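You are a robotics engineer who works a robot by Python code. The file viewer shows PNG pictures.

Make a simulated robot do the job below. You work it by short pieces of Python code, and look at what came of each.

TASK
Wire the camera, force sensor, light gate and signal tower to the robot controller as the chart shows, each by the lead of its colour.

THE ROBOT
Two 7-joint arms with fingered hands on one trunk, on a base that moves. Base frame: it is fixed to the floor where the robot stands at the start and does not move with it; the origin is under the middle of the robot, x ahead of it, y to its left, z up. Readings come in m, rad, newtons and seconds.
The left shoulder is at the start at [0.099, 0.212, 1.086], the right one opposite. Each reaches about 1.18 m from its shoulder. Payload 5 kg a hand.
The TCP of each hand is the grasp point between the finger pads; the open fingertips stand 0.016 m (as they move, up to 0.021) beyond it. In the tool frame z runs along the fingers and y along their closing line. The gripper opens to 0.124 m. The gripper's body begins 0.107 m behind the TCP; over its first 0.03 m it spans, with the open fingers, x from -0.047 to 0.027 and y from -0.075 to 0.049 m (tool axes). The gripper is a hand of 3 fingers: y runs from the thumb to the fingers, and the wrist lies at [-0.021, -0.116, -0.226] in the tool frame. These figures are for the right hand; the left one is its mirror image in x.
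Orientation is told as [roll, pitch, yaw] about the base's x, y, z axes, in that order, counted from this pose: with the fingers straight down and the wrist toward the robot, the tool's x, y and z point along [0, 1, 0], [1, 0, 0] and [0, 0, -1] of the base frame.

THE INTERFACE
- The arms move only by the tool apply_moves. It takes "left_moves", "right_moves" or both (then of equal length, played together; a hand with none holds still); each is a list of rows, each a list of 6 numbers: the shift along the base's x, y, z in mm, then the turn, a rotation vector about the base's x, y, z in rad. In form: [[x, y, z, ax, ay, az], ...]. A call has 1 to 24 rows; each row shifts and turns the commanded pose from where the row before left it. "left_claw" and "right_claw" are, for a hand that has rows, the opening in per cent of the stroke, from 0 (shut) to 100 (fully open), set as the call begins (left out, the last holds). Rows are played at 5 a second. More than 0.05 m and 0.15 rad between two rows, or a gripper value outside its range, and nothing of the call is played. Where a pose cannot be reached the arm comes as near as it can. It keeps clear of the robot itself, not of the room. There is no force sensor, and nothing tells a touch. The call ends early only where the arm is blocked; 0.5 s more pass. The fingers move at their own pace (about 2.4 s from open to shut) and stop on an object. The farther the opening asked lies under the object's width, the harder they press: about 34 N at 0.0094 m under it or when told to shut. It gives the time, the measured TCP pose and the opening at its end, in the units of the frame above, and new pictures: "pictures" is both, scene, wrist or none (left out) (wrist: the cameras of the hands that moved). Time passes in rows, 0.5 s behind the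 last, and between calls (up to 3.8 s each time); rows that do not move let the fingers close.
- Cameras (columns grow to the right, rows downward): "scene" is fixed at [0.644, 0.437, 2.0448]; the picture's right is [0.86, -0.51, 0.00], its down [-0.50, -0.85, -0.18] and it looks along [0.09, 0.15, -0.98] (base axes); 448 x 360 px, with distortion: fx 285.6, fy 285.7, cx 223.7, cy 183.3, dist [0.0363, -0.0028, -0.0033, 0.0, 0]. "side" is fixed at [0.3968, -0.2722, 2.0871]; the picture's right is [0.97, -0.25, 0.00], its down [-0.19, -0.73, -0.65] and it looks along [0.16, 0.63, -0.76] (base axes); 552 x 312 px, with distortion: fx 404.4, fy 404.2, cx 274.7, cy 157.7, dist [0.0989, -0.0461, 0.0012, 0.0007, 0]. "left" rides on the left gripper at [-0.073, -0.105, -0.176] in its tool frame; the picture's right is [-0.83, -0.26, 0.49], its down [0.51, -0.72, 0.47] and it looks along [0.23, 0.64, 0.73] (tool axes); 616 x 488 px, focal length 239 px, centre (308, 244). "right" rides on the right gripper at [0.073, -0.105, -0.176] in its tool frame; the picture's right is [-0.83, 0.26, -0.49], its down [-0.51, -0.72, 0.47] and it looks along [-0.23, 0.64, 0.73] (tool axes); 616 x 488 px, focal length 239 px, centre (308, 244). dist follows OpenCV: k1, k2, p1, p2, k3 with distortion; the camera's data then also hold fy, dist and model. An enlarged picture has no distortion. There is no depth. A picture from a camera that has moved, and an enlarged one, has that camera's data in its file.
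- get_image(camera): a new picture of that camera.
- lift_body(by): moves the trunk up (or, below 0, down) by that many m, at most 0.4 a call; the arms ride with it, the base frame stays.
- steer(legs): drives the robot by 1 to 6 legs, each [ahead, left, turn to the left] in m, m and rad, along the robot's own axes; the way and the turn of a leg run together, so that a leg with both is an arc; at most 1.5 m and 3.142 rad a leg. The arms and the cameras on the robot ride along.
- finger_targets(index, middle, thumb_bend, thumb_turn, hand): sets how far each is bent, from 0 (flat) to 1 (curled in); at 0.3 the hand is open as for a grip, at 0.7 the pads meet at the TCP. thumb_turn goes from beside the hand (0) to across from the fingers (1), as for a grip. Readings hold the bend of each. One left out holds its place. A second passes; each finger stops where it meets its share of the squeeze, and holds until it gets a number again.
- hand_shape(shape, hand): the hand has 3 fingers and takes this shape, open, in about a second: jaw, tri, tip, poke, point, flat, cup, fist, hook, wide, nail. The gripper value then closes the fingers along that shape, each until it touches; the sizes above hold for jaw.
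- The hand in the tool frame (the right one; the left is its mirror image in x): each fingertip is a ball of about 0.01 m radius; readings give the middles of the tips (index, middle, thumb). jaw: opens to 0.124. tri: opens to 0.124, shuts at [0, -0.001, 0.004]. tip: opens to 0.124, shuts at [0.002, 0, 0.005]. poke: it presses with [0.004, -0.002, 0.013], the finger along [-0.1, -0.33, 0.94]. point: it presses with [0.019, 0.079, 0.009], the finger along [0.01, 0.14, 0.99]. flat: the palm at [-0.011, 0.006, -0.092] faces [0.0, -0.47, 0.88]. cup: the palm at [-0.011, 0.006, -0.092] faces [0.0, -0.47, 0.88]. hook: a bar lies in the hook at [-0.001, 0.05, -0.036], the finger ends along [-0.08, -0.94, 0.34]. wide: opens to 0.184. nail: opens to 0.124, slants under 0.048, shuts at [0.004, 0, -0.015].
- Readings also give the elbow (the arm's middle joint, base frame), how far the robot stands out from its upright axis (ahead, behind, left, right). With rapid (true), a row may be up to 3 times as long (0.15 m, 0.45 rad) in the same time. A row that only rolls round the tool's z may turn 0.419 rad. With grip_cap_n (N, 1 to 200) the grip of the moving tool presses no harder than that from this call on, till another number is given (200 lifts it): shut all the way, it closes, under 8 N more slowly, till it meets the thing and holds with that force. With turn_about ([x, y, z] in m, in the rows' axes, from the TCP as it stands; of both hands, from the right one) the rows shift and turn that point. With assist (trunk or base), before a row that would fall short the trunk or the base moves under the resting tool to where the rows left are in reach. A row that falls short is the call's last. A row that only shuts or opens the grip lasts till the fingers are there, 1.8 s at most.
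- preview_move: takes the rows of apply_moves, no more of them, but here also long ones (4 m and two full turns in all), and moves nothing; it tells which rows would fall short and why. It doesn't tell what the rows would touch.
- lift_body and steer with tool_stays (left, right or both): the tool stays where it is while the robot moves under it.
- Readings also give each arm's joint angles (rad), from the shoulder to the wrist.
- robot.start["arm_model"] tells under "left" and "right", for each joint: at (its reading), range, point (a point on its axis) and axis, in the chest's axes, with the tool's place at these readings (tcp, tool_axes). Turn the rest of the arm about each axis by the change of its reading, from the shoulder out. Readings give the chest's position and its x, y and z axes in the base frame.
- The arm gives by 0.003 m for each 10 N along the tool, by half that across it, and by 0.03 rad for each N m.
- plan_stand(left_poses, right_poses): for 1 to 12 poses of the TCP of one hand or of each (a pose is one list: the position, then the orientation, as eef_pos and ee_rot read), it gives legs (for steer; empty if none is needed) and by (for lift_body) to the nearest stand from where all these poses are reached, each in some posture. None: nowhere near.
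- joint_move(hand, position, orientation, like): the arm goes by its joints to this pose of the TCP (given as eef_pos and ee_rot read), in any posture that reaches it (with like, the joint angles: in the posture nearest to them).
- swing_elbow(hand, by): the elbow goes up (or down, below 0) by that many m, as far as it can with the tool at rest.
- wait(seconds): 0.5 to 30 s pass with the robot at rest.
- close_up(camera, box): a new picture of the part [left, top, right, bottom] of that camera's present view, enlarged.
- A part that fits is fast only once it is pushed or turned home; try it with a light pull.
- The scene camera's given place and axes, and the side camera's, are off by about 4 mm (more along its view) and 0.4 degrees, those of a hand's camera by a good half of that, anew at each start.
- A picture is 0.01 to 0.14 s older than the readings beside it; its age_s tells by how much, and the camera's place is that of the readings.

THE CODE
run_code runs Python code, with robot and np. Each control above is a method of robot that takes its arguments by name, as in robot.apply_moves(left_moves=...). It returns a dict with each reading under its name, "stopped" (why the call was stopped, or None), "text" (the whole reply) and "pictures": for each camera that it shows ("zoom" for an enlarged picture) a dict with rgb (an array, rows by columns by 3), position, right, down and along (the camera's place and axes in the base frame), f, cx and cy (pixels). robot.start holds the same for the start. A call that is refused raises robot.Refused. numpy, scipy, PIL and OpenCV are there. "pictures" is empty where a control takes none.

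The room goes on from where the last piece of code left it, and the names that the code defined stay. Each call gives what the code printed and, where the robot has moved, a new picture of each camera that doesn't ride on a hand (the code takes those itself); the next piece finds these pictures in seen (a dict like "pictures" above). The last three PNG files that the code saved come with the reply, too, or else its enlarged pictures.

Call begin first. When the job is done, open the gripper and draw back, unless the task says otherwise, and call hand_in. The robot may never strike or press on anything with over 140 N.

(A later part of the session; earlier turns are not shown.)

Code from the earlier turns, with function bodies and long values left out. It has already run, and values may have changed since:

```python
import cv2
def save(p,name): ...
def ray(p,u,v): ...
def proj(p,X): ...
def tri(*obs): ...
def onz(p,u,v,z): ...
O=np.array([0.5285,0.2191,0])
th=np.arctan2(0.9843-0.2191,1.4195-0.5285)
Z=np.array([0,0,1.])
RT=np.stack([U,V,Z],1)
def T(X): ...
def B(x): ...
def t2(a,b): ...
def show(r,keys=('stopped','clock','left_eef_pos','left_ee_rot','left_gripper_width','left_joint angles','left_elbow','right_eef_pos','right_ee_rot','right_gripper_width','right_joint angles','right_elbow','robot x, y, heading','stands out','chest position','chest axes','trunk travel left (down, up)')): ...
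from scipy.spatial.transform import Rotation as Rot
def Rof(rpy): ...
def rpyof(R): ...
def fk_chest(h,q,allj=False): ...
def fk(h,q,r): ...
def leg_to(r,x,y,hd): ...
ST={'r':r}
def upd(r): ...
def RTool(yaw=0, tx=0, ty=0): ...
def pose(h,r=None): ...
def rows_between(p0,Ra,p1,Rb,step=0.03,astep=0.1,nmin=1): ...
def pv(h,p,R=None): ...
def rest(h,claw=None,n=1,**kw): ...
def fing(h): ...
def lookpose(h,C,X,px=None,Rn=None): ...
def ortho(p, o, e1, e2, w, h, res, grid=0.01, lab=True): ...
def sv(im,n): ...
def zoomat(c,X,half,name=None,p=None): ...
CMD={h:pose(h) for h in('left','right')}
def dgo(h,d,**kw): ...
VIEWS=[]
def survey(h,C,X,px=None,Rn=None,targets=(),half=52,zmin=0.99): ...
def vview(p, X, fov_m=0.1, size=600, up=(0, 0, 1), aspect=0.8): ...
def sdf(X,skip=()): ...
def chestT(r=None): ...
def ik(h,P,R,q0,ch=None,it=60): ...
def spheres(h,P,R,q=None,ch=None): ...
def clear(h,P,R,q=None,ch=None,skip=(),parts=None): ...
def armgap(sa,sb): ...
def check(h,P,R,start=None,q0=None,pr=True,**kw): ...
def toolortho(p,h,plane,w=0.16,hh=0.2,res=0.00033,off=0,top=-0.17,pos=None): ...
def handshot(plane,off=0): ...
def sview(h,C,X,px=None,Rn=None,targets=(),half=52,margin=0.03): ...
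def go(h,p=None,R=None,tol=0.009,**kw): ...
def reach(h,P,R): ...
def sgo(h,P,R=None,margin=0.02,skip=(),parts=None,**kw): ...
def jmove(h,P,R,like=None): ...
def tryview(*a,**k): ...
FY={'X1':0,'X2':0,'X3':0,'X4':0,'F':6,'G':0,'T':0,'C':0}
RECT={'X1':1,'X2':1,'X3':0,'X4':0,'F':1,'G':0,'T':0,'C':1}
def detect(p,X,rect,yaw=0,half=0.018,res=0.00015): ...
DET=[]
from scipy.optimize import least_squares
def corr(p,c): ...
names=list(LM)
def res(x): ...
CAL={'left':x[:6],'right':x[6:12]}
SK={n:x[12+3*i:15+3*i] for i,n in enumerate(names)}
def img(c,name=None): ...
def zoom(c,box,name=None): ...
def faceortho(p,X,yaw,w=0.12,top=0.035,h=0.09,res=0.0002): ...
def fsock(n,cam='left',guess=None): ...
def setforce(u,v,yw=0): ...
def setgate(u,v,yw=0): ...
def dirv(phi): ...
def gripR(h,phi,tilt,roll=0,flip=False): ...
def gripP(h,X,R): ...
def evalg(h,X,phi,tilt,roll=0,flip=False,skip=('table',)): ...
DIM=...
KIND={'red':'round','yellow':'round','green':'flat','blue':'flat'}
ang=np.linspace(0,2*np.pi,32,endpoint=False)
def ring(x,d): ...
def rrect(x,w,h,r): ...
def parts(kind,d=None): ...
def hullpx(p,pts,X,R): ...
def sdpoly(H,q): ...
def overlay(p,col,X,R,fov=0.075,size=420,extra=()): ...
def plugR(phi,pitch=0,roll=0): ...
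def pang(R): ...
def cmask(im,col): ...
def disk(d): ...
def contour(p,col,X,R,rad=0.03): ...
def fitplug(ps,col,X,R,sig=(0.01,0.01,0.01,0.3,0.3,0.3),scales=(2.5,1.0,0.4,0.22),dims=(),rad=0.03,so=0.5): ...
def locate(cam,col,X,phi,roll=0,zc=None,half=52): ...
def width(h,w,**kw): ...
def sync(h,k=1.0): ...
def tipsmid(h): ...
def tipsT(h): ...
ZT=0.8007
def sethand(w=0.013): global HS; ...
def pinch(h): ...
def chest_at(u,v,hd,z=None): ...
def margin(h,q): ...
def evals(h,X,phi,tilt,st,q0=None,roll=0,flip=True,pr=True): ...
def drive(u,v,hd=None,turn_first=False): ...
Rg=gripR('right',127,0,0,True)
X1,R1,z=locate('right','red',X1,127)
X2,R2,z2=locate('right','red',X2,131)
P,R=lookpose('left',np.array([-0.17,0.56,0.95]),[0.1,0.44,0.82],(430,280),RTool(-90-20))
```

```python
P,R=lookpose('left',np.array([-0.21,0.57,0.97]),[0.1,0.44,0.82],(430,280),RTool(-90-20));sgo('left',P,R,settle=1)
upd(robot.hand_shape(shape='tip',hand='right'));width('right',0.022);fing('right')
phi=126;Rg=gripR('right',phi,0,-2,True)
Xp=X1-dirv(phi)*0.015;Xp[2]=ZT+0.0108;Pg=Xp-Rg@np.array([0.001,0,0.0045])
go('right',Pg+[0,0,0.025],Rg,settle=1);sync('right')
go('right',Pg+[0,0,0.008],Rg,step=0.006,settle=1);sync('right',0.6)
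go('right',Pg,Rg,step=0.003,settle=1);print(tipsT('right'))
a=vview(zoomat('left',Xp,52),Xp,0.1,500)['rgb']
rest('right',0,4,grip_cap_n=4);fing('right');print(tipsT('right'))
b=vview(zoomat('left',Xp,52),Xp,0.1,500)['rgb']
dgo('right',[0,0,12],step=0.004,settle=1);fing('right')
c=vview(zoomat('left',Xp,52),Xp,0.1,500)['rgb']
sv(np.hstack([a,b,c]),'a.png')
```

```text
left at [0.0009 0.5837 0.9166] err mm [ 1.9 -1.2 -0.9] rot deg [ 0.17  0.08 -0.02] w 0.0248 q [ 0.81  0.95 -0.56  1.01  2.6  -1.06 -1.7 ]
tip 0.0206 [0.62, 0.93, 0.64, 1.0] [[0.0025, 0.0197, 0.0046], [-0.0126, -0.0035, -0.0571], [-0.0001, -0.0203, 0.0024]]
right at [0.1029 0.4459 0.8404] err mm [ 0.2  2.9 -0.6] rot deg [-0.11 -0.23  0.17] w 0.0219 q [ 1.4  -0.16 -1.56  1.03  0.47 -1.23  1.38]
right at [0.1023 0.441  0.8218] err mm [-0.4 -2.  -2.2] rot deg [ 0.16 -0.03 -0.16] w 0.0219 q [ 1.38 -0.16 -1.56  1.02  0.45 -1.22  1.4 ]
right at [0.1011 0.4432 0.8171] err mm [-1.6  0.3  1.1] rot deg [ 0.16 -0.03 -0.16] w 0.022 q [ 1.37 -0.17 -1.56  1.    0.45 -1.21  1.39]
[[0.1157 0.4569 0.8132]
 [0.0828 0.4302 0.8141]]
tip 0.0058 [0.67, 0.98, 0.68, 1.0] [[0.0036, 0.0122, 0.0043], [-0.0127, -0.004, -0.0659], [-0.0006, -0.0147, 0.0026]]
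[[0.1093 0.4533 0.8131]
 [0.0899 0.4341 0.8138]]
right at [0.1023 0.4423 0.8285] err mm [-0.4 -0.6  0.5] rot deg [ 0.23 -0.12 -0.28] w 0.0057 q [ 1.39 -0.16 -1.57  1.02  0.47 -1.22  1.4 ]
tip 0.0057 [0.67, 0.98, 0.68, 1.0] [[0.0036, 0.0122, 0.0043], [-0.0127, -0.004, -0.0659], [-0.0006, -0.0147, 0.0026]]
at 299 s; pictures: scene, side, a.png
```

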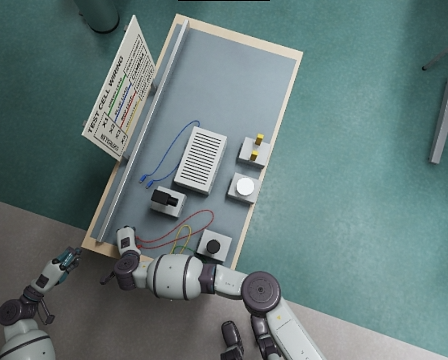

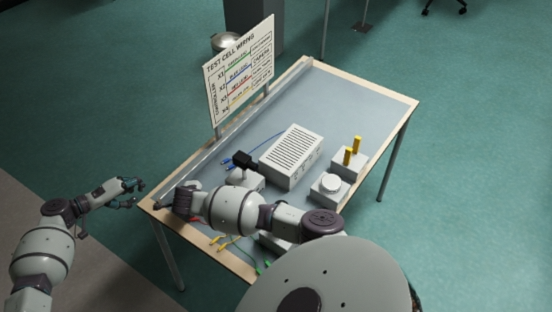

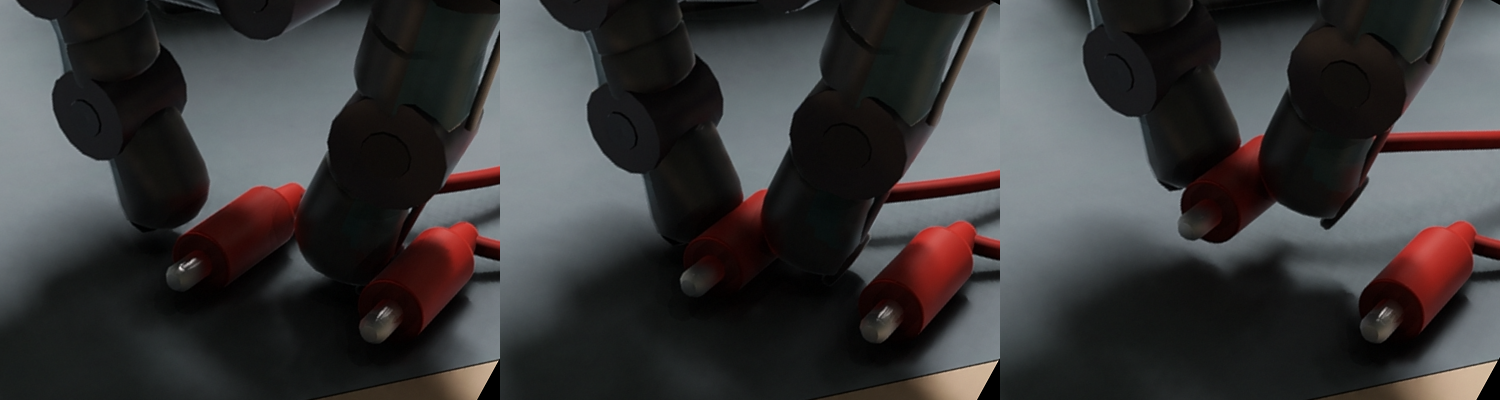

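```python
d=dirv(36)*45
dgo('right',d,step=0.008);dgo('right',[0,0,-11.5],step=0.004,settle=1);fing('right')
width('right',0.026)
dgo('right',[8,-12,50],step=0.015)
upd(robot.hand_shape(shape='nail',hand='right'));width('right',0.023);fing('right')
X1,R1,z=locate('right','red',X1+d/1000,126)
sv(overlay(z,'red',X1,R1),'a.png')
```

```text
right at [0.1385 0.4681 0.8289] err mm [-0.5 -1.3  0.9] rot deg [ 0.08 -0.02 -0.11] w 0.0057 q [ 1.4  -0.22 -1.53  0.83  0.49 -1.12  1.3 ]
right at [0.1375 0.4681 0.8178] err mm [-1.6 -1.3  1.3] rot deg [ 0.08 -0.02 -0.11] w 0.0057 q [ 1.39 -0.23 -1.53  0.81  0.48 -1.11  1.3 ]
tip 0.0057 [0.67, 0.98, 0.68, 1.0] [[0.0036, 0.0122, 0.0043], [-0.0127, -0.004, -0.0659], [-0.0006, -0.0147, 0.0026]]
right at [0.1472 0.4562 0.8679] err mm [ 0.2 -1.3  1.4] rot deg [ 0.08 -0.02 -0.11] w 0.0244 q [ 1.44 -0.16 -1.52  0.96  0.52 -1.19  1.31]
nail 0.0238 [0.72, 0.93, 0.5, 1.0] [[0.0048, 0.0211, -0.0145], [-0.0131, -0.0042, -0.0573], [0.003, -0.022, -0.0169]]
red [0.1276 0.4812 0.807 ] [125.2  -0.4  -0. ] (147, 0.78, array([ 0.1, -0.1]))
at 308 s; pictures: scene, side, a.png
```

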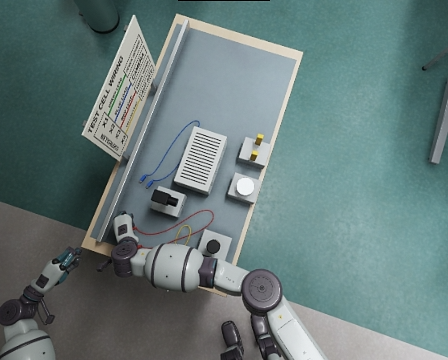

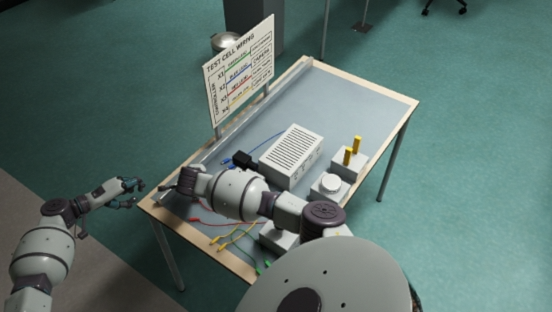

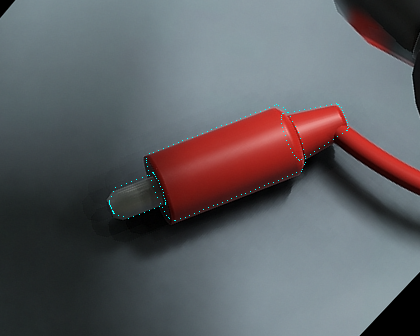

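```python
phi=125.2;Rg=gripR('right',phi,5,-1,True)
Xp=X1-dirv(phi)*0.018;Xp[2]=ZT+0.012;Pg=Xp-Rg@np.array([0.004,-0.0005,-0.0157])
go('right',Pg+[0,0,0.025],Rg,settle=1);sync('right')
go('right',Pg+[0,0,0.008],Rg,step=0.006,settle=1);sync('right',0.6)
go('right',Pg+[0,0,0.001],Rg,step=0.003,settle=1);print(tipsT('right'))
for k in range(3):
    dgo('right',[0,0,-1],step=0.001,quiet=True)
    t=tipsT('right');print(k,'cmd %.4f meas %.4f'%(CMD['right'][0][2],pose('right')[0][2]),t[:,2],ST['r']['right_gripper_width'])
    if pose('right')[0][2]-CMD['right'][0][2]>0.0015: break
a=vview(zoomat('left',Xp,52),Xp,0.1,500)['rgb']
rest('right',0,4,grip_cap_n=5);fing('right');print(tipsT('right'))
b=vview(zoomat('left',Xp,52),Xp,0.1,500)['rgb']
dgo('right',[0,0,16],step=0.008,settle=1);fing('right')
c=vview(zoomat('left',Xp,52),Xp,0.1,500)['rgb']
sv(np.hstack([a,b,c]),'a.png')
```

```text
right at [0.1402 0.4626 0.8205] err mm [ 0.1 -2.2 -1.2] rot deg [ 0.11  0.32 -0.05] w 0.0233 q [ 1.38 -0.17 -1.52  0.88  0.5  -1.07  1.34]
right at [0.1394 0.4675 0.8048] err mm [-0.7  2.7  0.1] rot deg [ 0.11  0.32 -0.05] w 0.0233 q [ 1.36 -0.2  -1.52  0.83  0.49 -1.04  1.34]
right at [0.1384 0.464  0.8009] err mm [-1.7 -0.8  3.2] rot deg [-0.2  -0.53 -0.06] w 0.0233 q [ 1.35 -0.2  -1.52  0.83  0.48 -1.04  1.34]
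[[0.1547 0.4796 0.8166]
 [0.1187 0.4521 0.8165]]
0 cmd 0.7967 meas 0.8002 [0.8159 0.8158] 0.0233
nail 0.0047 [0.74, 0.99, 0.5, 1.0] [[0.0064, 0.011, -0.0141], [-0.0135, -0.0053, -0.067], [0.0035, -0.0161, -0.0164]]
[[0.1451 0.4744 0.8148]
 [0.1247 0.4563 0.8163]]
right at [0.1398 0.4635 0.8135] err mm [-0.3 -1.3  0.8] rot deg [-0.2  -0.53 -0.06] w 0.0046 q [ 1.38 -0.18 -1.53  0.87  0.5  -1.07  1.35]
nail 0.0046 [0.74, 0.99, 0.5, 1.0] [[0.0064, 0.011, -0.0141], [-0.0136, -0.0035, -0.0676], [0.0035, -0.0161, -0.0164]]
at 314 s; pictures: scene, side, a.png
```

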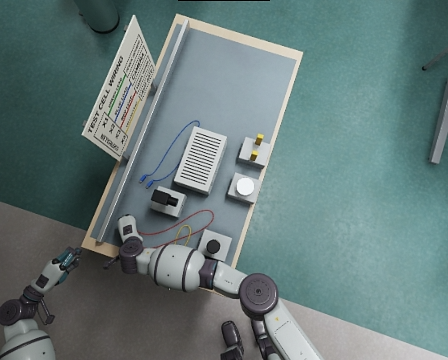

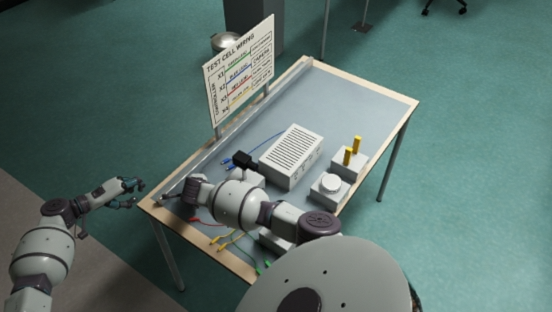

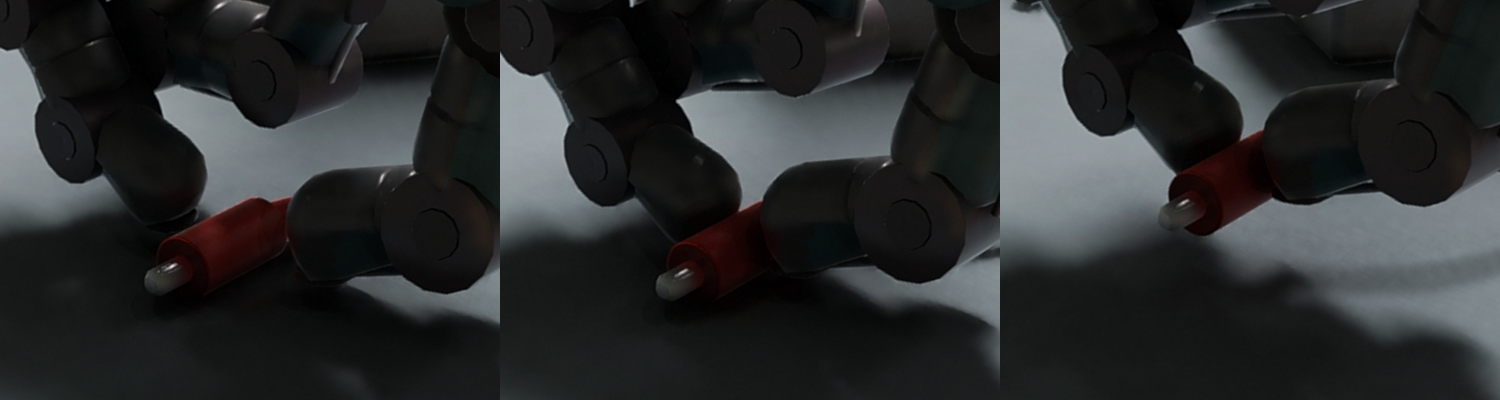

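```python
def inhand(h,col,Xt,Rt,cams,half=52,**kw):
    P,R=pose(h);X=P+R@Xt;Rp=R@Rt
    zs=[zoomat(c,X-Rp[:,0]*0.008,half) for c in cams]
    X,Rp,i=fitplug(zs,col,X,Rp,**kw)
    return R.T@(X-P),R.T@Rp,zs,X,Rp,i
Xt=np.array([0.023,-0.002,-0.007]);Rt=Rg.T@plugR(phi)
ims=[]
for cap in(5,10,16):
    rest('right',0,3,grip_cap_n=cap);fing('right')
    Xt,Rt,zs,X,Rp,i=inhand('right','red',Xt,Rt,['right','left']);print(cap,Xt,Rt[:,0],pang(Rp),i)
    ims.append(np.vstack([overlay(z,'red',X,Rp,size=400) for z in zs]))
sv(np.hstack(ims),'a.png')
```

```text
nail 0.0046 [0.74, 0.99, 0.5, 1.0] [[0.0064, 0.011, -0.0141], [-0.0136, -0.0035, -0.0676], [0.0035, -0.0161, -0.0164]]
5 [ 0.0222 -0.0034 -0.0063] [0.9653 0.0597 0.2541] [121.4 -10.1  -0.7] (242, 0.36, array([-0. ,  0. , -0.1, -0. ]))
nail 0.0034 [0.74, 1.0, 0.5, 1.0] [[0.0064, 0.011, -0.0141], [-0.0126, -0.0023, -0.07], [0.0035, -0.0161, -0.0164]]
10 [ 0.0226 -0.0033 -0.0061] [0.9665 0.0664 0.248 ] [121.1  -9.7  -0.7] (245, 0.45, array([-0. ,  0.2, -0.2, -0. ]))
nail 0.0028 [0.75, 1.0, 0.5, 1.0] [[0.0069, 0.0107, -0.0125], [-0.0135, -0.0027, -0.0713], [0.0024, -0.0157, -0.0159]]
16 [ 0.0226 -0.004  -0.0066] [0.9628 0.0334 0.2682] [122.9 -11.   -0.4] (255, 0.44, array([-0. ,  0.1, -0.1, -0. ]))
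at 317 s; pictures: scene, side, a.png
```

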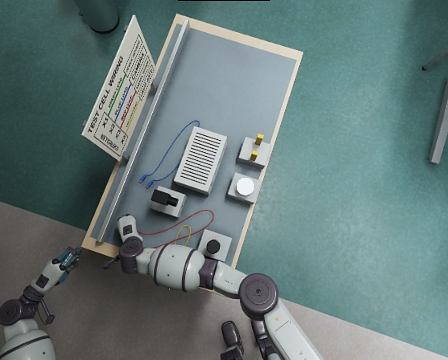

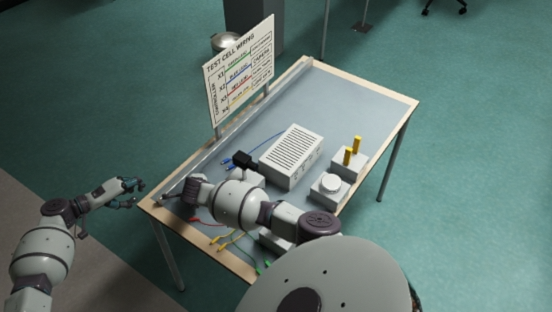

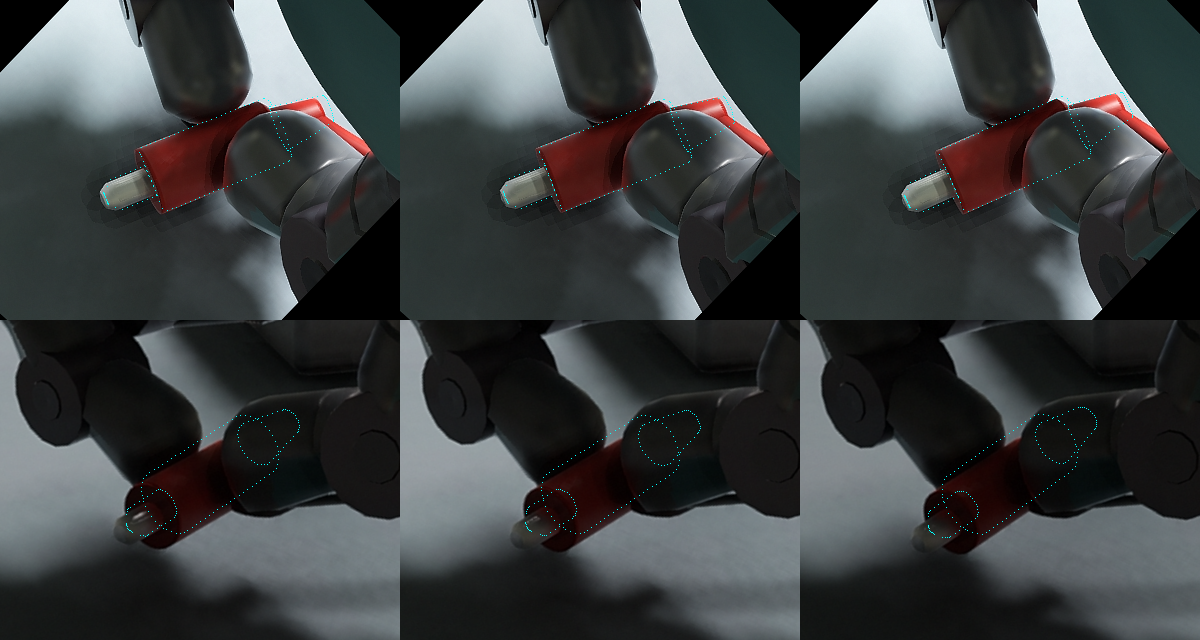

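```python
def cmask(im,col):
    g=cv2.GaussianBlur(im,(0,0),0.9);hsv=cv2.cvtColor(g,cv2.COLOR_RGB2HSV).astype(int);h,s,v=hsv[...,0]*2,hsv[...,1],hsv[...,2]
    m={'red':((h<16)|(h>343))&(s>125)&(v>11),'yellow':(h>33)&(h<62)&(s>155)&(v>14),'green':(h>108)&(h<150)&(s>62)&(v>11)&((s>105)|(v>110)),'blue':(h>212)&(h<245)&(s>140)&(v>14)}[col]
    return cv2.morphologyEx(m.astype(np.uint8),cv2.MORPH_OPEN,np.ones((3,3),np.uint8))
rest('right',0,1,grip_cap_n=12)
sethand()
sgo('right',[0.13,0.40,0.93],step=0.012,margin=0.01)
sgo('right',[0.14,0.30,1.05],gripR('right',110,5,0,True),step=0.015,margin=0.01)
sgo('right',[0.25,0.22,1.06],gripR('right',90,5,0,True),step=0.015)
sgo('right',[0.40,0.15,1.04],step=0.015,settle=2);fing('right')
save(zoom('scene',[125,140,265,290]),'a.png')
```

```text
right at [0.1313 0.3986 0.9312] err mm [ 1.3 -1.4  1.2] rot deg [-0.04 -0.56 -0.06] w 0.0016 q [ 1.46  0.03 -1.47  1.34  0.54 -1.34  1.41]
right at [0.1383 0.2995 1.0519] err mm [-1.7 -0.5  1.9] rot deg [-0.07 -0.51  0.25] w 0.0016 q [ 1.55  0.17 -1.37  1.67  0.62 -1.74  1.63]
right at [0.2493 0.2186 1.0604] err mm [-0.7 -1.4  0.4] rot deg [-0.19 -0.11  0.14] w 0.0024 q [ 1.54  0.31 -1.31  1.69  0.63 -1.87  1.79]
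right at [0.4019 0.1492 1.0397] err mm [ 1.9 -0.8 -0.3] rot deg [-0.3  -0.23  0.14] w 0.0024 q [ 1.52  0.51 -1.28  1.58  0.64 -1.65  1.59]
nail 0.0024 [0.75, 1.0, 0.5, 1.0] [[0.0059, 0.0103, -0.0141], [-0.0135, -0.0027, -0.0713], [0.0039, -0.0155, -0.0167]]
at 328 s; pictures: scene, side, a.png
```

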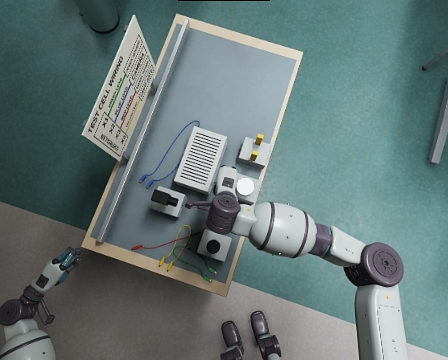

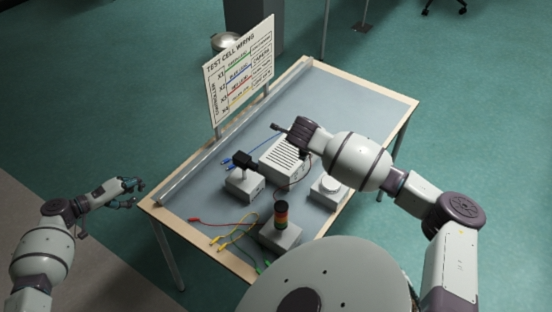

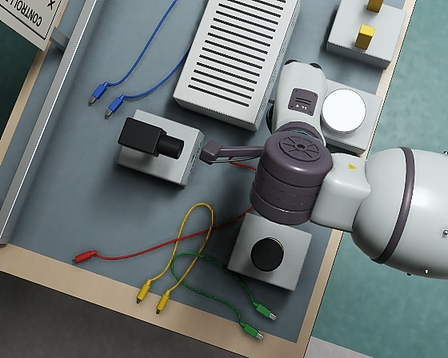

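```python
sgo('left',[-0.02,0.5,1.1])
P,R=lookpose('left',np.array([0.06,0.2,1.1]),[0.4,0.18,1.0],(440,280),RTool(-90));print(P,R);check('left',P,R)
sgo('left',P,R,settle=2)
p=img('left');save(vview(p,[0.35,0.2,0.92],0.6,800),'a.png')
Xt,Rt,zs,X,Rp,i=inhand('right','red',Xt,Rt,['right','left']);print(Xt,Rt[:,0],pang(Rp),i)
sv(np.hstack([overlay(z,'red',X,Rp,size=550) for z in zs]),'b.png')
```

```text
left at [-0.0199  0.5004  1.0982] err mm [ 0.1  0.4 -1.8] rot deg [0.19 0.19 0.03] w 0.0248 q [ 0.52  1.14 -0.17  1.58  2.44 -0.85 -1.28]
[0.2546 0.2898 1.0734] [[-0.0989  0.5907  0.8008]
 [ 0.9927  0.1146  0.0381]
 [-0.0693  0.7987 -0.5977]]
check left (0.0704, 'camhead', 'thumb1') ikerr 0.0001 arms (0.084, 'idx2', 'cam') q [ 1.4   0.96 -1.5   1.88  2.39  0.47 -1.04]
left at [0.2535 0.2881 1.076 ] err mm [-1.2 -1.7  2.6] rot deg [0.06 0.14 0.27] w 0.0248 q [ 1.36  0.96 -1.46  1.89  2.43  0.46 -1.1 ]
[ 0.0242 -0.0007 -0.0025] [0.9715 0.0152 0.2365] [89.2 -9.   0.9] (281, 0.44, array([ 0. , -0.1,  0. ,  0.1]))
at 334 s; pictures: scene, side, a.png, b.png
```

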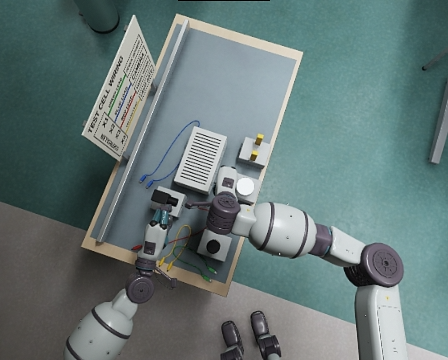

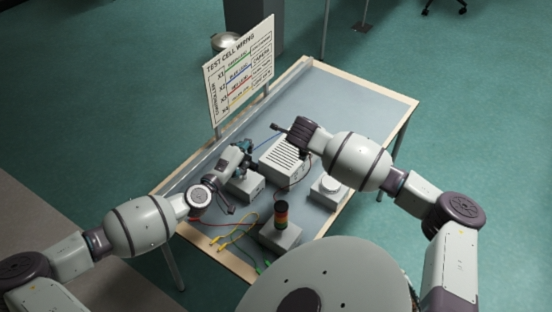

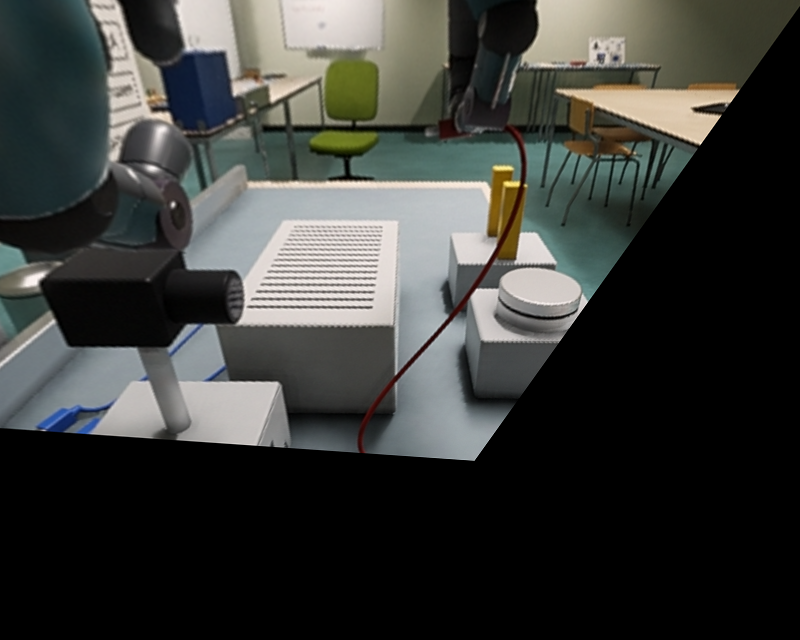

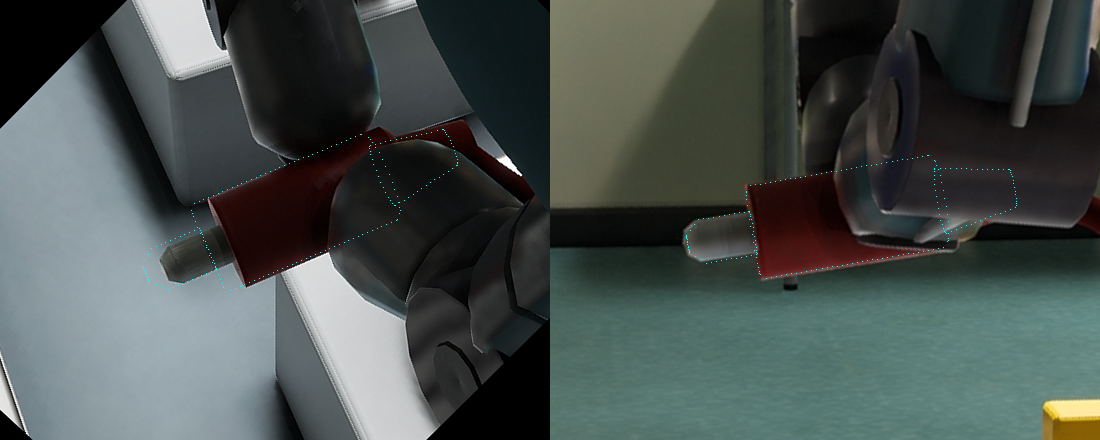

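```python
def gray(im): return im.astype(np.float32).mean(2)
def ventim(p,z,res=0.0002,u0=0.385,w=0.235,v1=0.25,h=0.04):
    return ortho(p,[u0,v1,z],[1,0,0],[0,-1,0],w,h,res,grid=0)
def vents(p,z,res=0.0002):
    # front ends of the vent slots in table coords on plane z
    u0,v1=0.385,0.25;im=ventim(p,z,res);g=cv2.GaussianBlur(gray(im),(0,0),1);valid=cv2.erode((g>0.5).astype(np.uint8),np.ones((15,15),np.uint8))>0
    bg=cv2.dilate(g,np.ones((5,45),np.uint8));m=((g<0.55*bg)&(bg>40)).astype(np.uint8)
    n,lab,st,ce=cv2.connectedComponentsWithStats(m);o=[]
    for i in range(1,n):
        x,y,w,h,A=st[i]
        if 0.0035<w*res<0.0075 and 0.008<h*res and y+h<g.shape[0]-20 and A>0.75*w*h and valid[min(y+h+12,g.shape[0]-1),x+w//2] and valid[y+h-15,max(x-8,0)] and valid[y+h-15,min(x+w+8,g.shape[1]-1)]:
            ys,xs=np.nonzero(lab==i);k=ys>y+h-35;uc=xs[k].mean();k2=abs(xs-uc)<6;ve=np.mean([ys[xs==c].max() for c in np.unique(xs[k2])])+0.5
            o.append([u0+uc*res,v1-ve*res])
    return np.array(sorted(o)).reshape(-1,2)
for vi in(0,1,5,6,8,9,10,11,12,13,14):
    v=VIEWS[vi];o=np.vstack([vents(z,0.9) for z in v['cz'][:2]])
    if len(o):
        k=np.round((o[:,0]-0.4)/0.0141);print(vi,v['h'],T(v['cf']['position']),len(o),(o[:,0]-k*0.0141).mean().round(5),(o[:,1]+(o[:,0]-0.5)*0.0093).mean().round(5),o[:,0].round(4)[:6])
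sv(ventim(VIEWS[0]['cf'],0.9),'a.png')
```

```text
0 right [0.5314 0.1667 1.204 ] 11 0.40297 0.22056 [0.4031 0.4172 0.4312 0.4453 0.4594 0.4734]
1 right [ 0.42   -0.0047  1.1207] 6 0.40353 0.2216 [0.4317 0.4458 0.4599 0.5446 0.5586 0.5728]
5 left [ 0.282  -0.0222  1.1407] 17 0.40428 0.22219 [0.4042 0.4183 0.4324 0.4465 0.4607 0.4747]
6 left [ 0.3689 -0.0678  1.1524] 14 0.40371 0.22188 [0.4037 0.4178 0.4319 0.446  0.4601 0.4742]
8 left [0.3971 0.0196 1.1803] 15 0.40352 0.22147 [0.4036 0.4177 0.4317 0.4459 0.4599 0.4741]
9 left [ 0.4188 -0.053   1.1302] 9 0.40354 0.22197 [0.4177 0.4317 0.4458 0.4599 0.5163 0.5304]
10 left [ 0.499  -0.033   1.1494] 3 0.40316 0.2216 [0.4032 0.4173 0.4313]
11 right [0.681  0.0162 1.1786] 17 0.40255 0.22128 [0.4028 0.4168 0.4308 0.445  0.459  0.4731]
12 right [ 0.5178 -0.0551  1.1286] 8 0.40302 0.22191 [0.4171 0.4312 0.4453 0.4594 0.5299 0.544 ]
13 right [ 0.2975 -0.0538  1.1809] 10 0.4039 0.22163 [0.4038 0.418  0.432  0.4462 0.4603 0.4744]
14 right [0.4015 0.0186 1.1808] 3 0.40361 0.22123 [0.4319 0.446  0.5444]
at 334 s; pictures: a.png
```

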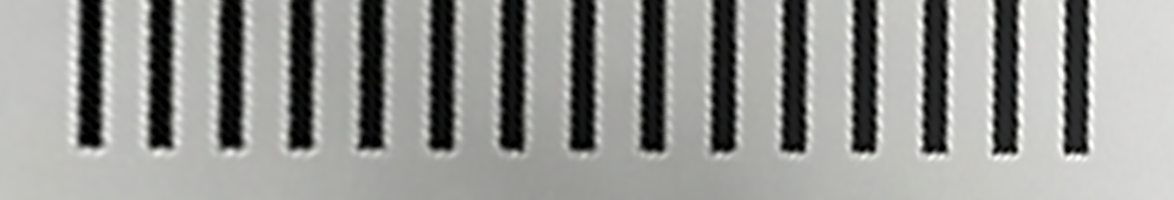

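```python
ZV=0.9014
def ventoff(p):
    o=vents(p,ZV)
    if len(o)==0: return None
    k=np.round((o[:,0]-0.4031)/0.01408);u=0.4031+0.01408*k;d=np.stack([o[:,0]-u,o[:,1]-(0.2203-(u-0.5)*0.0093)],1)
    return np.r_[np.median(d,0),0],len(o),d.std(0)
def shifted(p,d): q=dict(p);q['position']=np.array(p['position'])-RT@np.array(d);return q
for c in('right','left'):
    z=zoomat(c,[0.47,0.225,0.9],60);print(c,ventoff(z))
    sv(ventim(z,ZV),{'right':'a','left':'b'}[c]+'.png')
```

```text
right (array([0.0019, 0.0006, 0.    ]), 11, array([0.0002, 0.0001]))
left (array([-0.0037,  0.0027,  0.    ]), 15, array([0.0005, 0.0001]))
at 334 s; pictures: a.png, b.png
```

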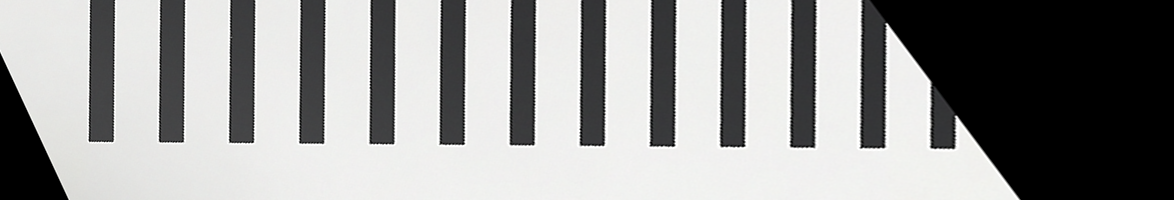

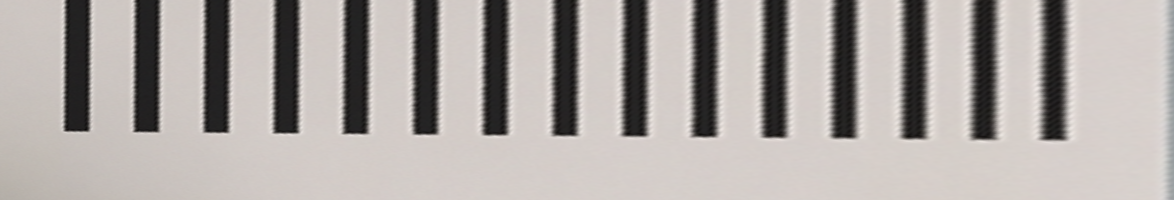

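```python
def uncorr(p,c):
    R2=np.stack([p['right'],p['down'],p['along']],1);Rc=R2@Rot.from_rotvec(c[3:6]).as_matrix().T;q=dict(p)
    q['position']=np.array(p['position'])-Rc@c[:3];q['right'],q['down'],q['along']=Rc.T;return q
def slim(p): return {k:v for k,v in p.items() if k!='rgb'}
BAV=[]   # list of (hand,[(raw picture, name, uv)])
def ventobs(zc,zraw):
    o=vents(zc,ZV);return [(slim(zraw),int(round((u-0.4031)/0.01408)),proj(zc,B([u,v,ZV]))) for u,v in o[::2]]
for vi in range(15):
    v=VIEWS[vi];ob=[(slim(v['z'][k]),n,uv) for i,k,n,uv in DET if i==vi]
    if vi in(0,1,5,6,8,9,10,11,12,13,14):
        for k in(0,1): ob+=ventobs(v['cz'][k],v['z'][k])
    if ob:BAV.append((v['h'],ob))
def addview(c,targets=([0.44,0.225,0.9],[0.55,0.225,0.9]),socks=()):
    ob=[];p=img(c)
    for t in targets:
        z=zoomat(c,t,55,p=p);ob+=ventobs(z,uncorr(z,CAL[c]))
    for n in socks:
        z=zoomat(c,SK[n],52,p=p);d=detect(z,SK[n],RECT[n],FY[n])
        if d: ob.append((slim(uncorr(z,CAL[c])),n,d[0]))
    if ob:BAV.append((c,ob))
    print(c,[o[1] for o in ob])
addview('right',socks=('C',));addview('left',socks=('T','C'))
from scipy.sparse import lil_matrix
SK0={n:SK[n].copy() for n in SK}
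def ba():
    global CAL,VP
    nL=3*len(names);b=12+nL+5
    def res(x):
        cal={'left':x[:6],'right':x[6:12]};L=x[12:12+nL].reshape(-1,3);u0,pt,v0,sl,zv=x[12+nL:b];N=x[b:].reshape(-1,6);out=[]
        for vi,(h,ob) in enumerate(BAV):
            last=None
            for p,n,uv in ob:
                key=(p['cx'],p['cy'],p['f'])
                if key!=last:q=corr(p,cal[h]+N[vi]);last=key
                X=L[names.index(n)] if isinstance(n,str) else [u0+pt*n,v0+sl*(u0+pt*n-0.5),zv]
                out.append((proj(q,B(X))-uv)/(0.7 if isinstance(n,str) else 1.5))
        return np.r_[np.concatenate(out),(N/np.array([0.0004]*3+[0.001]*3)).ravel(),x[:12]/np.array(([0.003]*3+[0.005]*3)*2)]
    x0=np.r_[CAL['left'],CAL['right'],np.array([SK0[n] for n in names]).ravel(),0.4031,0.01408,0.2203,-0.0093,ZV,np.zeros(6*len(BAV))]
    s=least_squares(res,x0,x_scale=0.001,max_nfev=6);x=s.x
    CAL={'left':x[:6],'right':x[6:12]};print({k:(v*1000).round(2) for k,v in CAL.items()});VP=x[12+nL:b];print(VP*1000)
    sg=np.sqrt(np.diag(np.linalg.inv(s.jac.T@s.jac)))*1000;print(sg[:12].round(2))
    for i,n in enumerate(names): SK0[n]=x[12+3*i:15+3*i];print(n,SK0[n])
    N=x[b:].reshape(-1,6)*1000;print(N.std(0).round(2));print(N[-4:].round(2))
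ba()
sv(np.zeros((8,8,3),np.uint8),'a.png')
```

```text
right [0, 2, 4, 6, 5, 7, 9, 11, 13, 'C']
left [0, 2, 4, 6, 8, 10, 12, 14, 1, 3, 5, 7, 9, 11, 13]
{'left': array([-0.69,  0.93, -0.52, -1.22, -2.29, -1.1 ]), 'right': array([-0.75,  2.26, -3.1 , -6.41, -2.98,  1.92])}
[404.2754  14.0371 220.9849  -9.1753 900.1748]
[0.51 0.43 0.58 1.09 1.08 1.   0.54 0.48 0.64 1.26 1.31 1.14]
X1 [0.4207 0.2013 0.8448]
X2 [0.4747 0.2007 0.845 ]
X3 [0.5289 0.2002 0.845 ]
X4 [0.583  0.1997 0.8451]
F [0.4541 0.0416 0.845 ]
G [0.6123 0.0431 0.8452]
T [0.1826 0.0498 0.8451]
C [0.2921 0.2917 0.8446]
[0.27 0.3  0.32 0.8  0.68 0.46]
[[ 0.2   0.23  0.5  -0.07  0.98 -0.54]
 [ 0.31 -0.12 -0.38 -0.47 -0.05 -0.27]
 [-0.21  0.23 -0.01 -0.45 -0.26  0.06]
 [ 0.61 -0.43 -0.12  0.6   1.29 -1.04]]
at 334 s; pictures: a.png
```

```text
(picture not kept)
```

```python
for n in('X1','X2','X3','X4','T','C'):SK[n]=SK0[n].copy()
ZV=VP[4];ZT=0.800
def ventoff(p):
    o=vents(p,ZV)
    if len(o)==0: return None
    k=np.round((o[:,0]-VP[0])/VP[1]);u=VP[0]+VP[1]*k;d=np.stack([o[:,0]-u,o[:,1]-(VP[2]+(u-0.5)*VP[3])],1)
    return np.r_[np.median(d,0),0],len(o),d.std(0)
def ventobs(zc,zraw):
    o=vents(zc,ZV);return [(slim(zraw),int(round((u-VP[0])/VP[1])),proj(zc,B([u,v,ZV]))) for u,v in o[::2]]
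Xt=np.array([0.0225,-0.0007,-0.0025])
Xt,Rt,zs,X,Rp,i=inhand('right','red',Xt,Rt,['right','left'],so=1.0,scales=(1.5,0.8,0.4,0.22));print(Xt,Rt[:,0],pang(Rp),i)
def overlay2(z,i,k,*a,**kw):
    q=dict(z);off=i[2][2*k:2*k+2]/1000;q['position']=np.array(z['position'])+z['right']*off[0]+z['down']*off[1];return overlay(q,*a,**kw)
sv(np.hstack([overlay2(z,i,k,'red',X,Rp,size=550) for k,z in enumerate(zs)]),'b.png')
```

```text
[ 0.0226 -0.0015 -0.0029] [0.968  0.0222 0.25  ] [88.8 -9.8  0.8] (274, 0.59, array([-1.1, -0.8,  1. , -0.4]))
at 334 s; pictures: b.png
```

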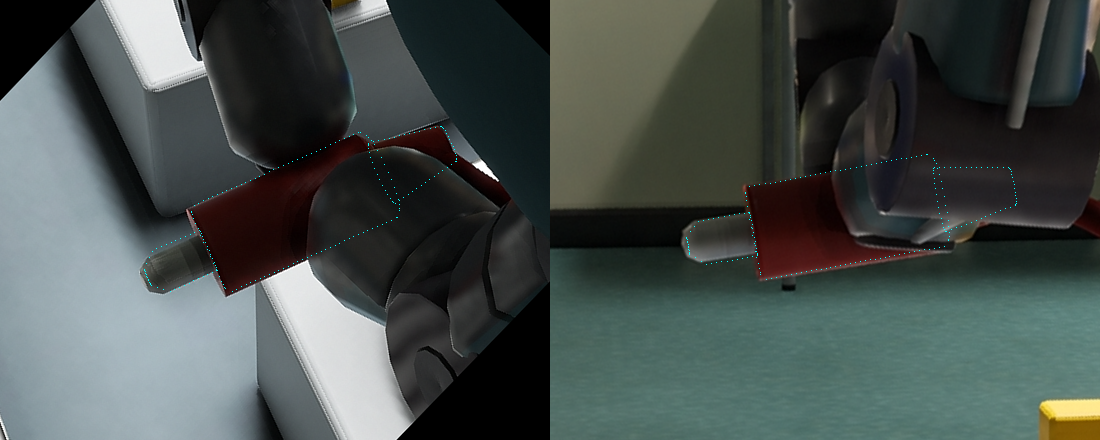

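```python
_fitplug=fitplug
def inhand(h,col,Xt,Rt,cams,half=52,zs=None,so=None,**kw):
    P,R=pose(h);X=P+R@Xt;Rp=R@Rt
    zs=zs or [zoomat(c,X-Rp[:,0]*0.008,half) for c in cams]
    so=np.repeat(so or [0.15 if c==h else 1.2 for c in cams],2)
    X,Rp,i=fitplug(zs,col,X,Rp,so=so,**kw)
    return R.T@(X-P),R.T@Rp,zs,X,Rp,i
def fitplug(ps,col,X,R,sig=(0.01,0.01,0.01,0.3,0.3,0.3),scales=(2.5,1.0,0.4,0.22),dims=(),rad=0.03,so=0.5):
    kind=KIND[col];X=np.array(X,float);sig=np.array(sig,float);cs=[contour(p,col,X,R,rad) for p in ps];n=len(ps);b,r_,_=parts(kind)
    so=np.ones(2*n)*so
    if kind=='round': sig[3]=1e-4
    def un(x):
        R2=R@Rot.from_rotvec(x[3:6]).as_matrix();return X+x[:3]+(R2[:,0]-R[:,0])*0.008,R2
    def dist(x):
        X2,R2=un(x);o=[]
        for i,(p,(q,s)) in enumerate(zip(ps,cs)):
            if len(q)==0: continue
            qq=q+x[6+2*i:8+2*i]*s
            o.append((np.minimum(sdpoly(hullpx(p,b,X2,R2),qq),sdpoly(hullpx(p,r_,X2,R2),qq))+0.4)/s*1000)
        return np.concatenate(o)
    x=np.zeros(6+2*n);sg=np.r_[sig,so/1000]
    for s in scales:
        def f(x):
            e=dist(x)/s;k=np.where(e<0,0.5,4.0);e=e*np.sqrt(k/(k+e*e))
            return np.r_[e*0.5,x/sg]
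        x=least_squares(f,x,x_scale=np.r_[[0.001]*3,[0.05]*3,[0.001]*(2*n)],max_nfev=40).x
    X2,R2=un(x);e=dist(x)
    return X2,R2,(len(e),round(float((abs(e)<0.3).mean()),2),(x[6:6+2*n]*1000).round(1))
Xt,Rt,zs,X,Rp,i=inhand('right','red',Xt,Rt,['right','left'],scales=(1.5,0.8,0.4,0.22));print(Xt,Rt[:,0],pang(Rp),i)
sv(np.hstack([overlay2(z,i,k,'red',X,Rp,size=450) for k,z in enumerate(zs)]),'b.png')
FY.update(X1=-0.53,X2=-0.53,X3=-0.53,X4=-0.53)
def inspose(Xt,Rt,S,yaw,gap,roll=0,pitch=0,off=(0,0)):
    # hand pose that puts the body's front face 'gap' before socket S, axis along the socket's
    Rp=plugR(90+yaw,pitch,roll);R=Rp@Rt.T
    X=np.array(S)-dirv(90+yaw)*gap+dirv(yaw)*off[0]+Z*off[1]
    return X-R@Xt,R
def level(Rt):   # for round plugs: choose the plug's y axis along the hand's closing line
    a=Rt[:,0];y=np.array([0,np.sign(Rt[1,1]),0.]);y=y-a*(a@y);y/=np.linalg.norm(y);return np.stack([a,y,np.cross(a,y)],1)
Rt=level(Rt);print(Rt)
for ro in(0,-8,-15):
    for gap in(0.012,0):
        P,R=inspose(Xt,Rt,SK['X3'],-0.53,gap,ro);q,e=ik('right',P,R,ST['r']['right_joint angles'])
        print(ro,gap,clear('right',P,R,q),clear('right',P,R,q,skip=('ctl',)),round(e,4),q.round(2))
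```

```text
[ 0.0215 -0.002  -0.0035] [0.9654 0.0284 0.2593] [ 88.4 -10.3   0.8] (258, 0.55, array([-0. , -0. ,  2. , -1.5]))
[[ 0.9654  0.0274  0.2594]
 [ 0.0284 -0.9996  0.    ]
 [ 0.2593  0.0074 -0.9658]]
0 0.012 (0.0015, 'gate', 'mid') (0.0015, 'gate', 'mid') 0.0 [ 1.34  0.43 -1.29  1.08  0.53 -1.02  1.54]
0 0 (0.0048, 'ctl', 'idx1') (0.0135, 'gate', 'mid') 0.0 [ 1.35  0.4  -1.29  1.04  0.53 -1.02  1.53]
-8 0.012 (0.0016, 'gate', 'mid') (0.0016, 'gate', 'mid') 0.0 [ 1.33  0.44 -1.34  1.14  0.35 -1.03  1.66]
-8 0 (0.0048, 'ctl', 'idx1') (0.0135, 'gate', 'mid') 0.0 [ 1.34  0.42 -1.34  1.1   0.35 -1.02  1.66]
-15 0.012 (0.0026, 'gate', 'mid') (0.0026, 'gate', 'mid') 0.0 [ 1.32  0.45 -1.38  1.17  0.19 -1.05  1.77]
-15 0 (0.0048, 'ctl', 'idx1') (0.0141, 'gate', 'mid') 0.0 [ 1.33  0.42 -1.38  1.14  0.19 -1.04  1.76]
at 334 s; pictures: b.png
```

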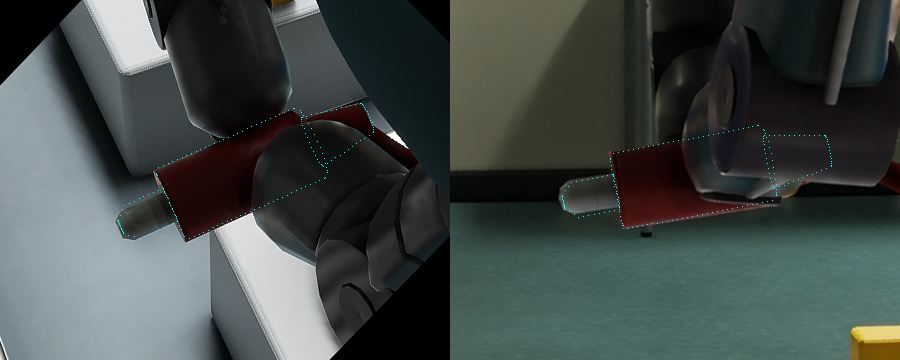

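```python
Rt=Rt@Rot.from_euler('y',-1.3,degrees=True).as_matrix();Xt=np.array([0.0215,-0.0017,-0.0033]);print(Rt[:,0])
P,R=inspose(Xt,Rt,SK['X3'],-0.53,0.0125,0,off=(-0.01,0.075))
sgo('right',P+[0,0,0.06],R,step=0.015,margin=0.005)
sgo('right',P,R,step=0.012,margin=0.005)
Pl,Rl=lookpose('left',np.array([0.10,0.135,1.07]),SK['X3'],(420,290),RTool(-90));print(Pl);check('left',Pl,Rl)
sgo('left',Pl,Rl,settle=1)
sync('right')
P,R=inspose(Xt,Rt,SK['X3'],-0.53,0.0125,0,off=(-0.005,0.02))
sgo('right',P,R,step=0.008,margin=0.001,settle=2)
Xt2,Rt2,zs,X,Rp,i=inhand('right','red',Xt,Rt,['right','left'],scales=(1.5,0.8,0.4,0.22));print(Xt2,Rt2[:,0],X,pang(Rp),i)
sv(np.hstack([overlay(z,'red',X,Rp,fov=0.11,size=550,extra=[SK['X3'],SK['X2']]) for k,z in enumerate(zs)]),'b.png')
print(ventoff(zoomat('right',[0.52,0.225,0.9],60)),ventoff(zoomat('left',[0.5,0.225,0.9],52)))
```

```text
[0.971  0.0284 0.2373]
right at [0.5213 0.168  0.9734] err mm [0.4 0.3 1.7] rot deg [-0.5  -0.22 -0.1 ] w 0.0018 q [ 1.46  0.5  -1.25  1.27  0.61 -1.26  1.49]
right at [0.5203 0.1668 0.9136] err mm [-0.6 -0.9  1.9] rot deg [-0.38 -0.39  0.07] w 0.0018 q [ 1.4   0.48 -1.27  1.22  0.56 -1.18  1.52]
[0.2816 0.2415 1.0217]
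check left (0.0521, 'camhead', 'tips') ikerr 0.0001 arms (0.088, 'idx2', 'cam') q [ 1.55  0.82 -1.71  1.9   2.78  0.67 -1.48]
left at [0.2835 0.2416 1.0198] err mm [ 1.9  0.1 -1.9] rot deg [-0.05 -0.03  0.34] w 0.0248 q [ 1.55  0.82 -1.71  1.9   2.78  0.68 -1.48]
right at [0.5271 0.1682 0.8568] err mm [1.2 0.5 0.1] rot deg [ 0.13 -0.03 -0.1 ] w 0.0018 q [ 1.36  0.44 -1.28  1.12  0.54 -1.08  1.52]
[ 0.022  -0.0038 -0.0046] [0.9633 0.0326 0.2665] [0.523  0.1884 0.8665] [89.1 -1.6 -0. ] (209, 0.53, array([-0. , -0. ,  1.5, -0.8]))
(array([-0.0009, -0.0011,  0.    ]), 6, array([0.    , 0.0001])) (array([0.0011, 0.0015, 0.    ]), 15, array([0.0006, 0.0001]))
at 341 s; pictures: scene, side, b.png
```

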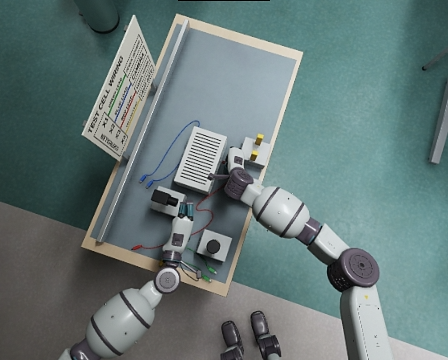

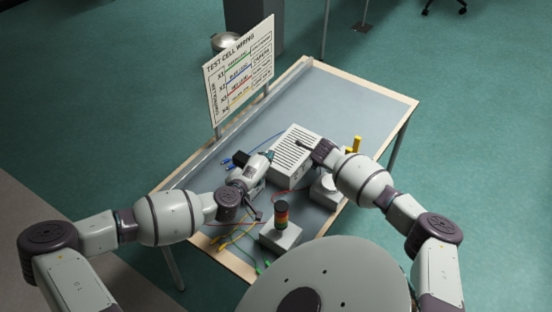

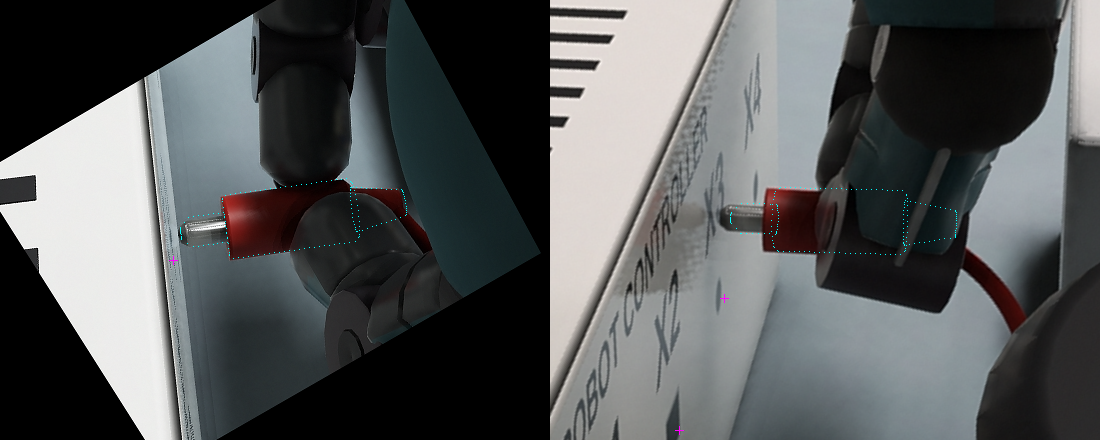

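```python
def sockpts(n,S=None):
    S=SK[n] if S is None else S;e=dirv(FY[n])
    if RECT[n]: q=[(a*0.0066,b*0.0046) for a,b in((1,1),(-1,1),(-1,-1),(1,-1))]
    else: q=[(0.0034*np.cos(t),0.0034*np.sin(t)) for t in ang]
    return np.array([S+e*a+Z*b for a,b in q])
def sockfix(p,n,rng=0.0035,S=None):
    S=SK[n] if S is None else S;res=0.0001;v=vview(p,S,0.04,400,aspect=1);g=cv2.GaussianBlur(gray(v['rgb']),(0,0),1)
    uv=proj(v,sockpts(n,S)@RT.T+O);m=np.zeros((400,400),np.uint8);cv2.fillPoly(m,[np.round(uv*16).astype(np.int32)],255,cv2.LINE_AA,4)
    rg=cv2.dilate(m,disk(13)).astype(np.float32)/255;m=m.astype(np.float32)/255;rg=rg*(1-m)
    k=rg/rg.sum()-m/m.sum();c=cv2.filter2D(np.log(g+8),-1,k[100:301,100:301]);r=int(rng/res);w=c[200-r:201+r,200-r:201+r]
    y,x=np.unravel_index(np.argmax(w),w.shape);d=np.array([x-r,y-r])*res
    q=dict(p);q['position']=np.array(p['position'])-v['right']*d[0]-v['down']*d[1]
    return q,(d*1000).round(1),round(float(w.max()),2)
def report(X,Rp,n,col):
    e=dirv(FY[n]);a=dirv(FY[n]+90);tip=X+Rp[:,0]*DIM[KIND[col]]['pin'];d=tip-SK[n];f=X-SK[n]
    ang_=pang(Rp)-[90+FY[n],0,0]
    print(n,'tip: side %.1f up %.1f depth %.1f | body: side %.1f up %.1f gap %.1f | yaw/pitch/roll'%(d@e*1000,d[2]*1000,d@a*1000,f@e*1000,f[2]*1000,-f@a*1000),ang_.round(1))
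    return np.array([d@e,d@a,d[2]])
def measure(h,col,n,Xt,Rt,obs,fix=None,ref=None,show_=True,name='b.png',sigr=0.03):
    P,R=pose(h);X=P+R@Xt;Rp=R@Rt
    zo=zoomat(h,X-Rp[:,0]*0.005,52);zb=zoomat(obs,(X+SK[n])/2,52)
    if n[0]=='X':
        vo=ventoff(zoomat(h,[SK[n][0]-0.01,0.225,0.9],60));print('own offset',vo)
        if vo is not None: zo=shifted(zo,vo[0]);X=X-vo[0]
    if fix is None:
        zb,d,s=sockfix(zb,ref or n);print('observer offset',d,s)
    else: zb=dict(zb);zb['position']=np.array(zb['position'])+fix
    X,Rp,i=fitplug([zo,zb],col,X,Rp,so=0.25,scales=(1.5,0.8,0.4,0.22),sig=(.004,.004,.004,sigr,sigr,sigr));print(i)
    d=report(X,Rp,n,col)
    ims=[]
    for z in(zo,zb):
        ims.append(overlay(z,col,X,Rp,fov=0.07,size=500,extra=list(sockpts(n)[::(1 if RECT[n] else 16)]) if RECT[n] else [SK[n]]))
    sv(np.hstack(ims),name)
    return X,Rp,d,(zo,zb)
X,Rp,d,zz=measure('right','red','X3',Xt,Rt,'left')
```

```text
own offset (array([-0.0009, -0.0011,  0.    ]), 6, array([0.    , 0.0001]))
observer offset [-1.2 -0.3] 0.26
(209, 0.53, array([-0., -0.,  0., -0.]))
X3 tip: side -4.1 up 19.8 depth -1.9 | body: side -4.0 up 19.9 gap 10.9 | yaw/pitch/roll [ 0.5 -0.8 -0. ]
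at 341 s; pictures: b.png
```

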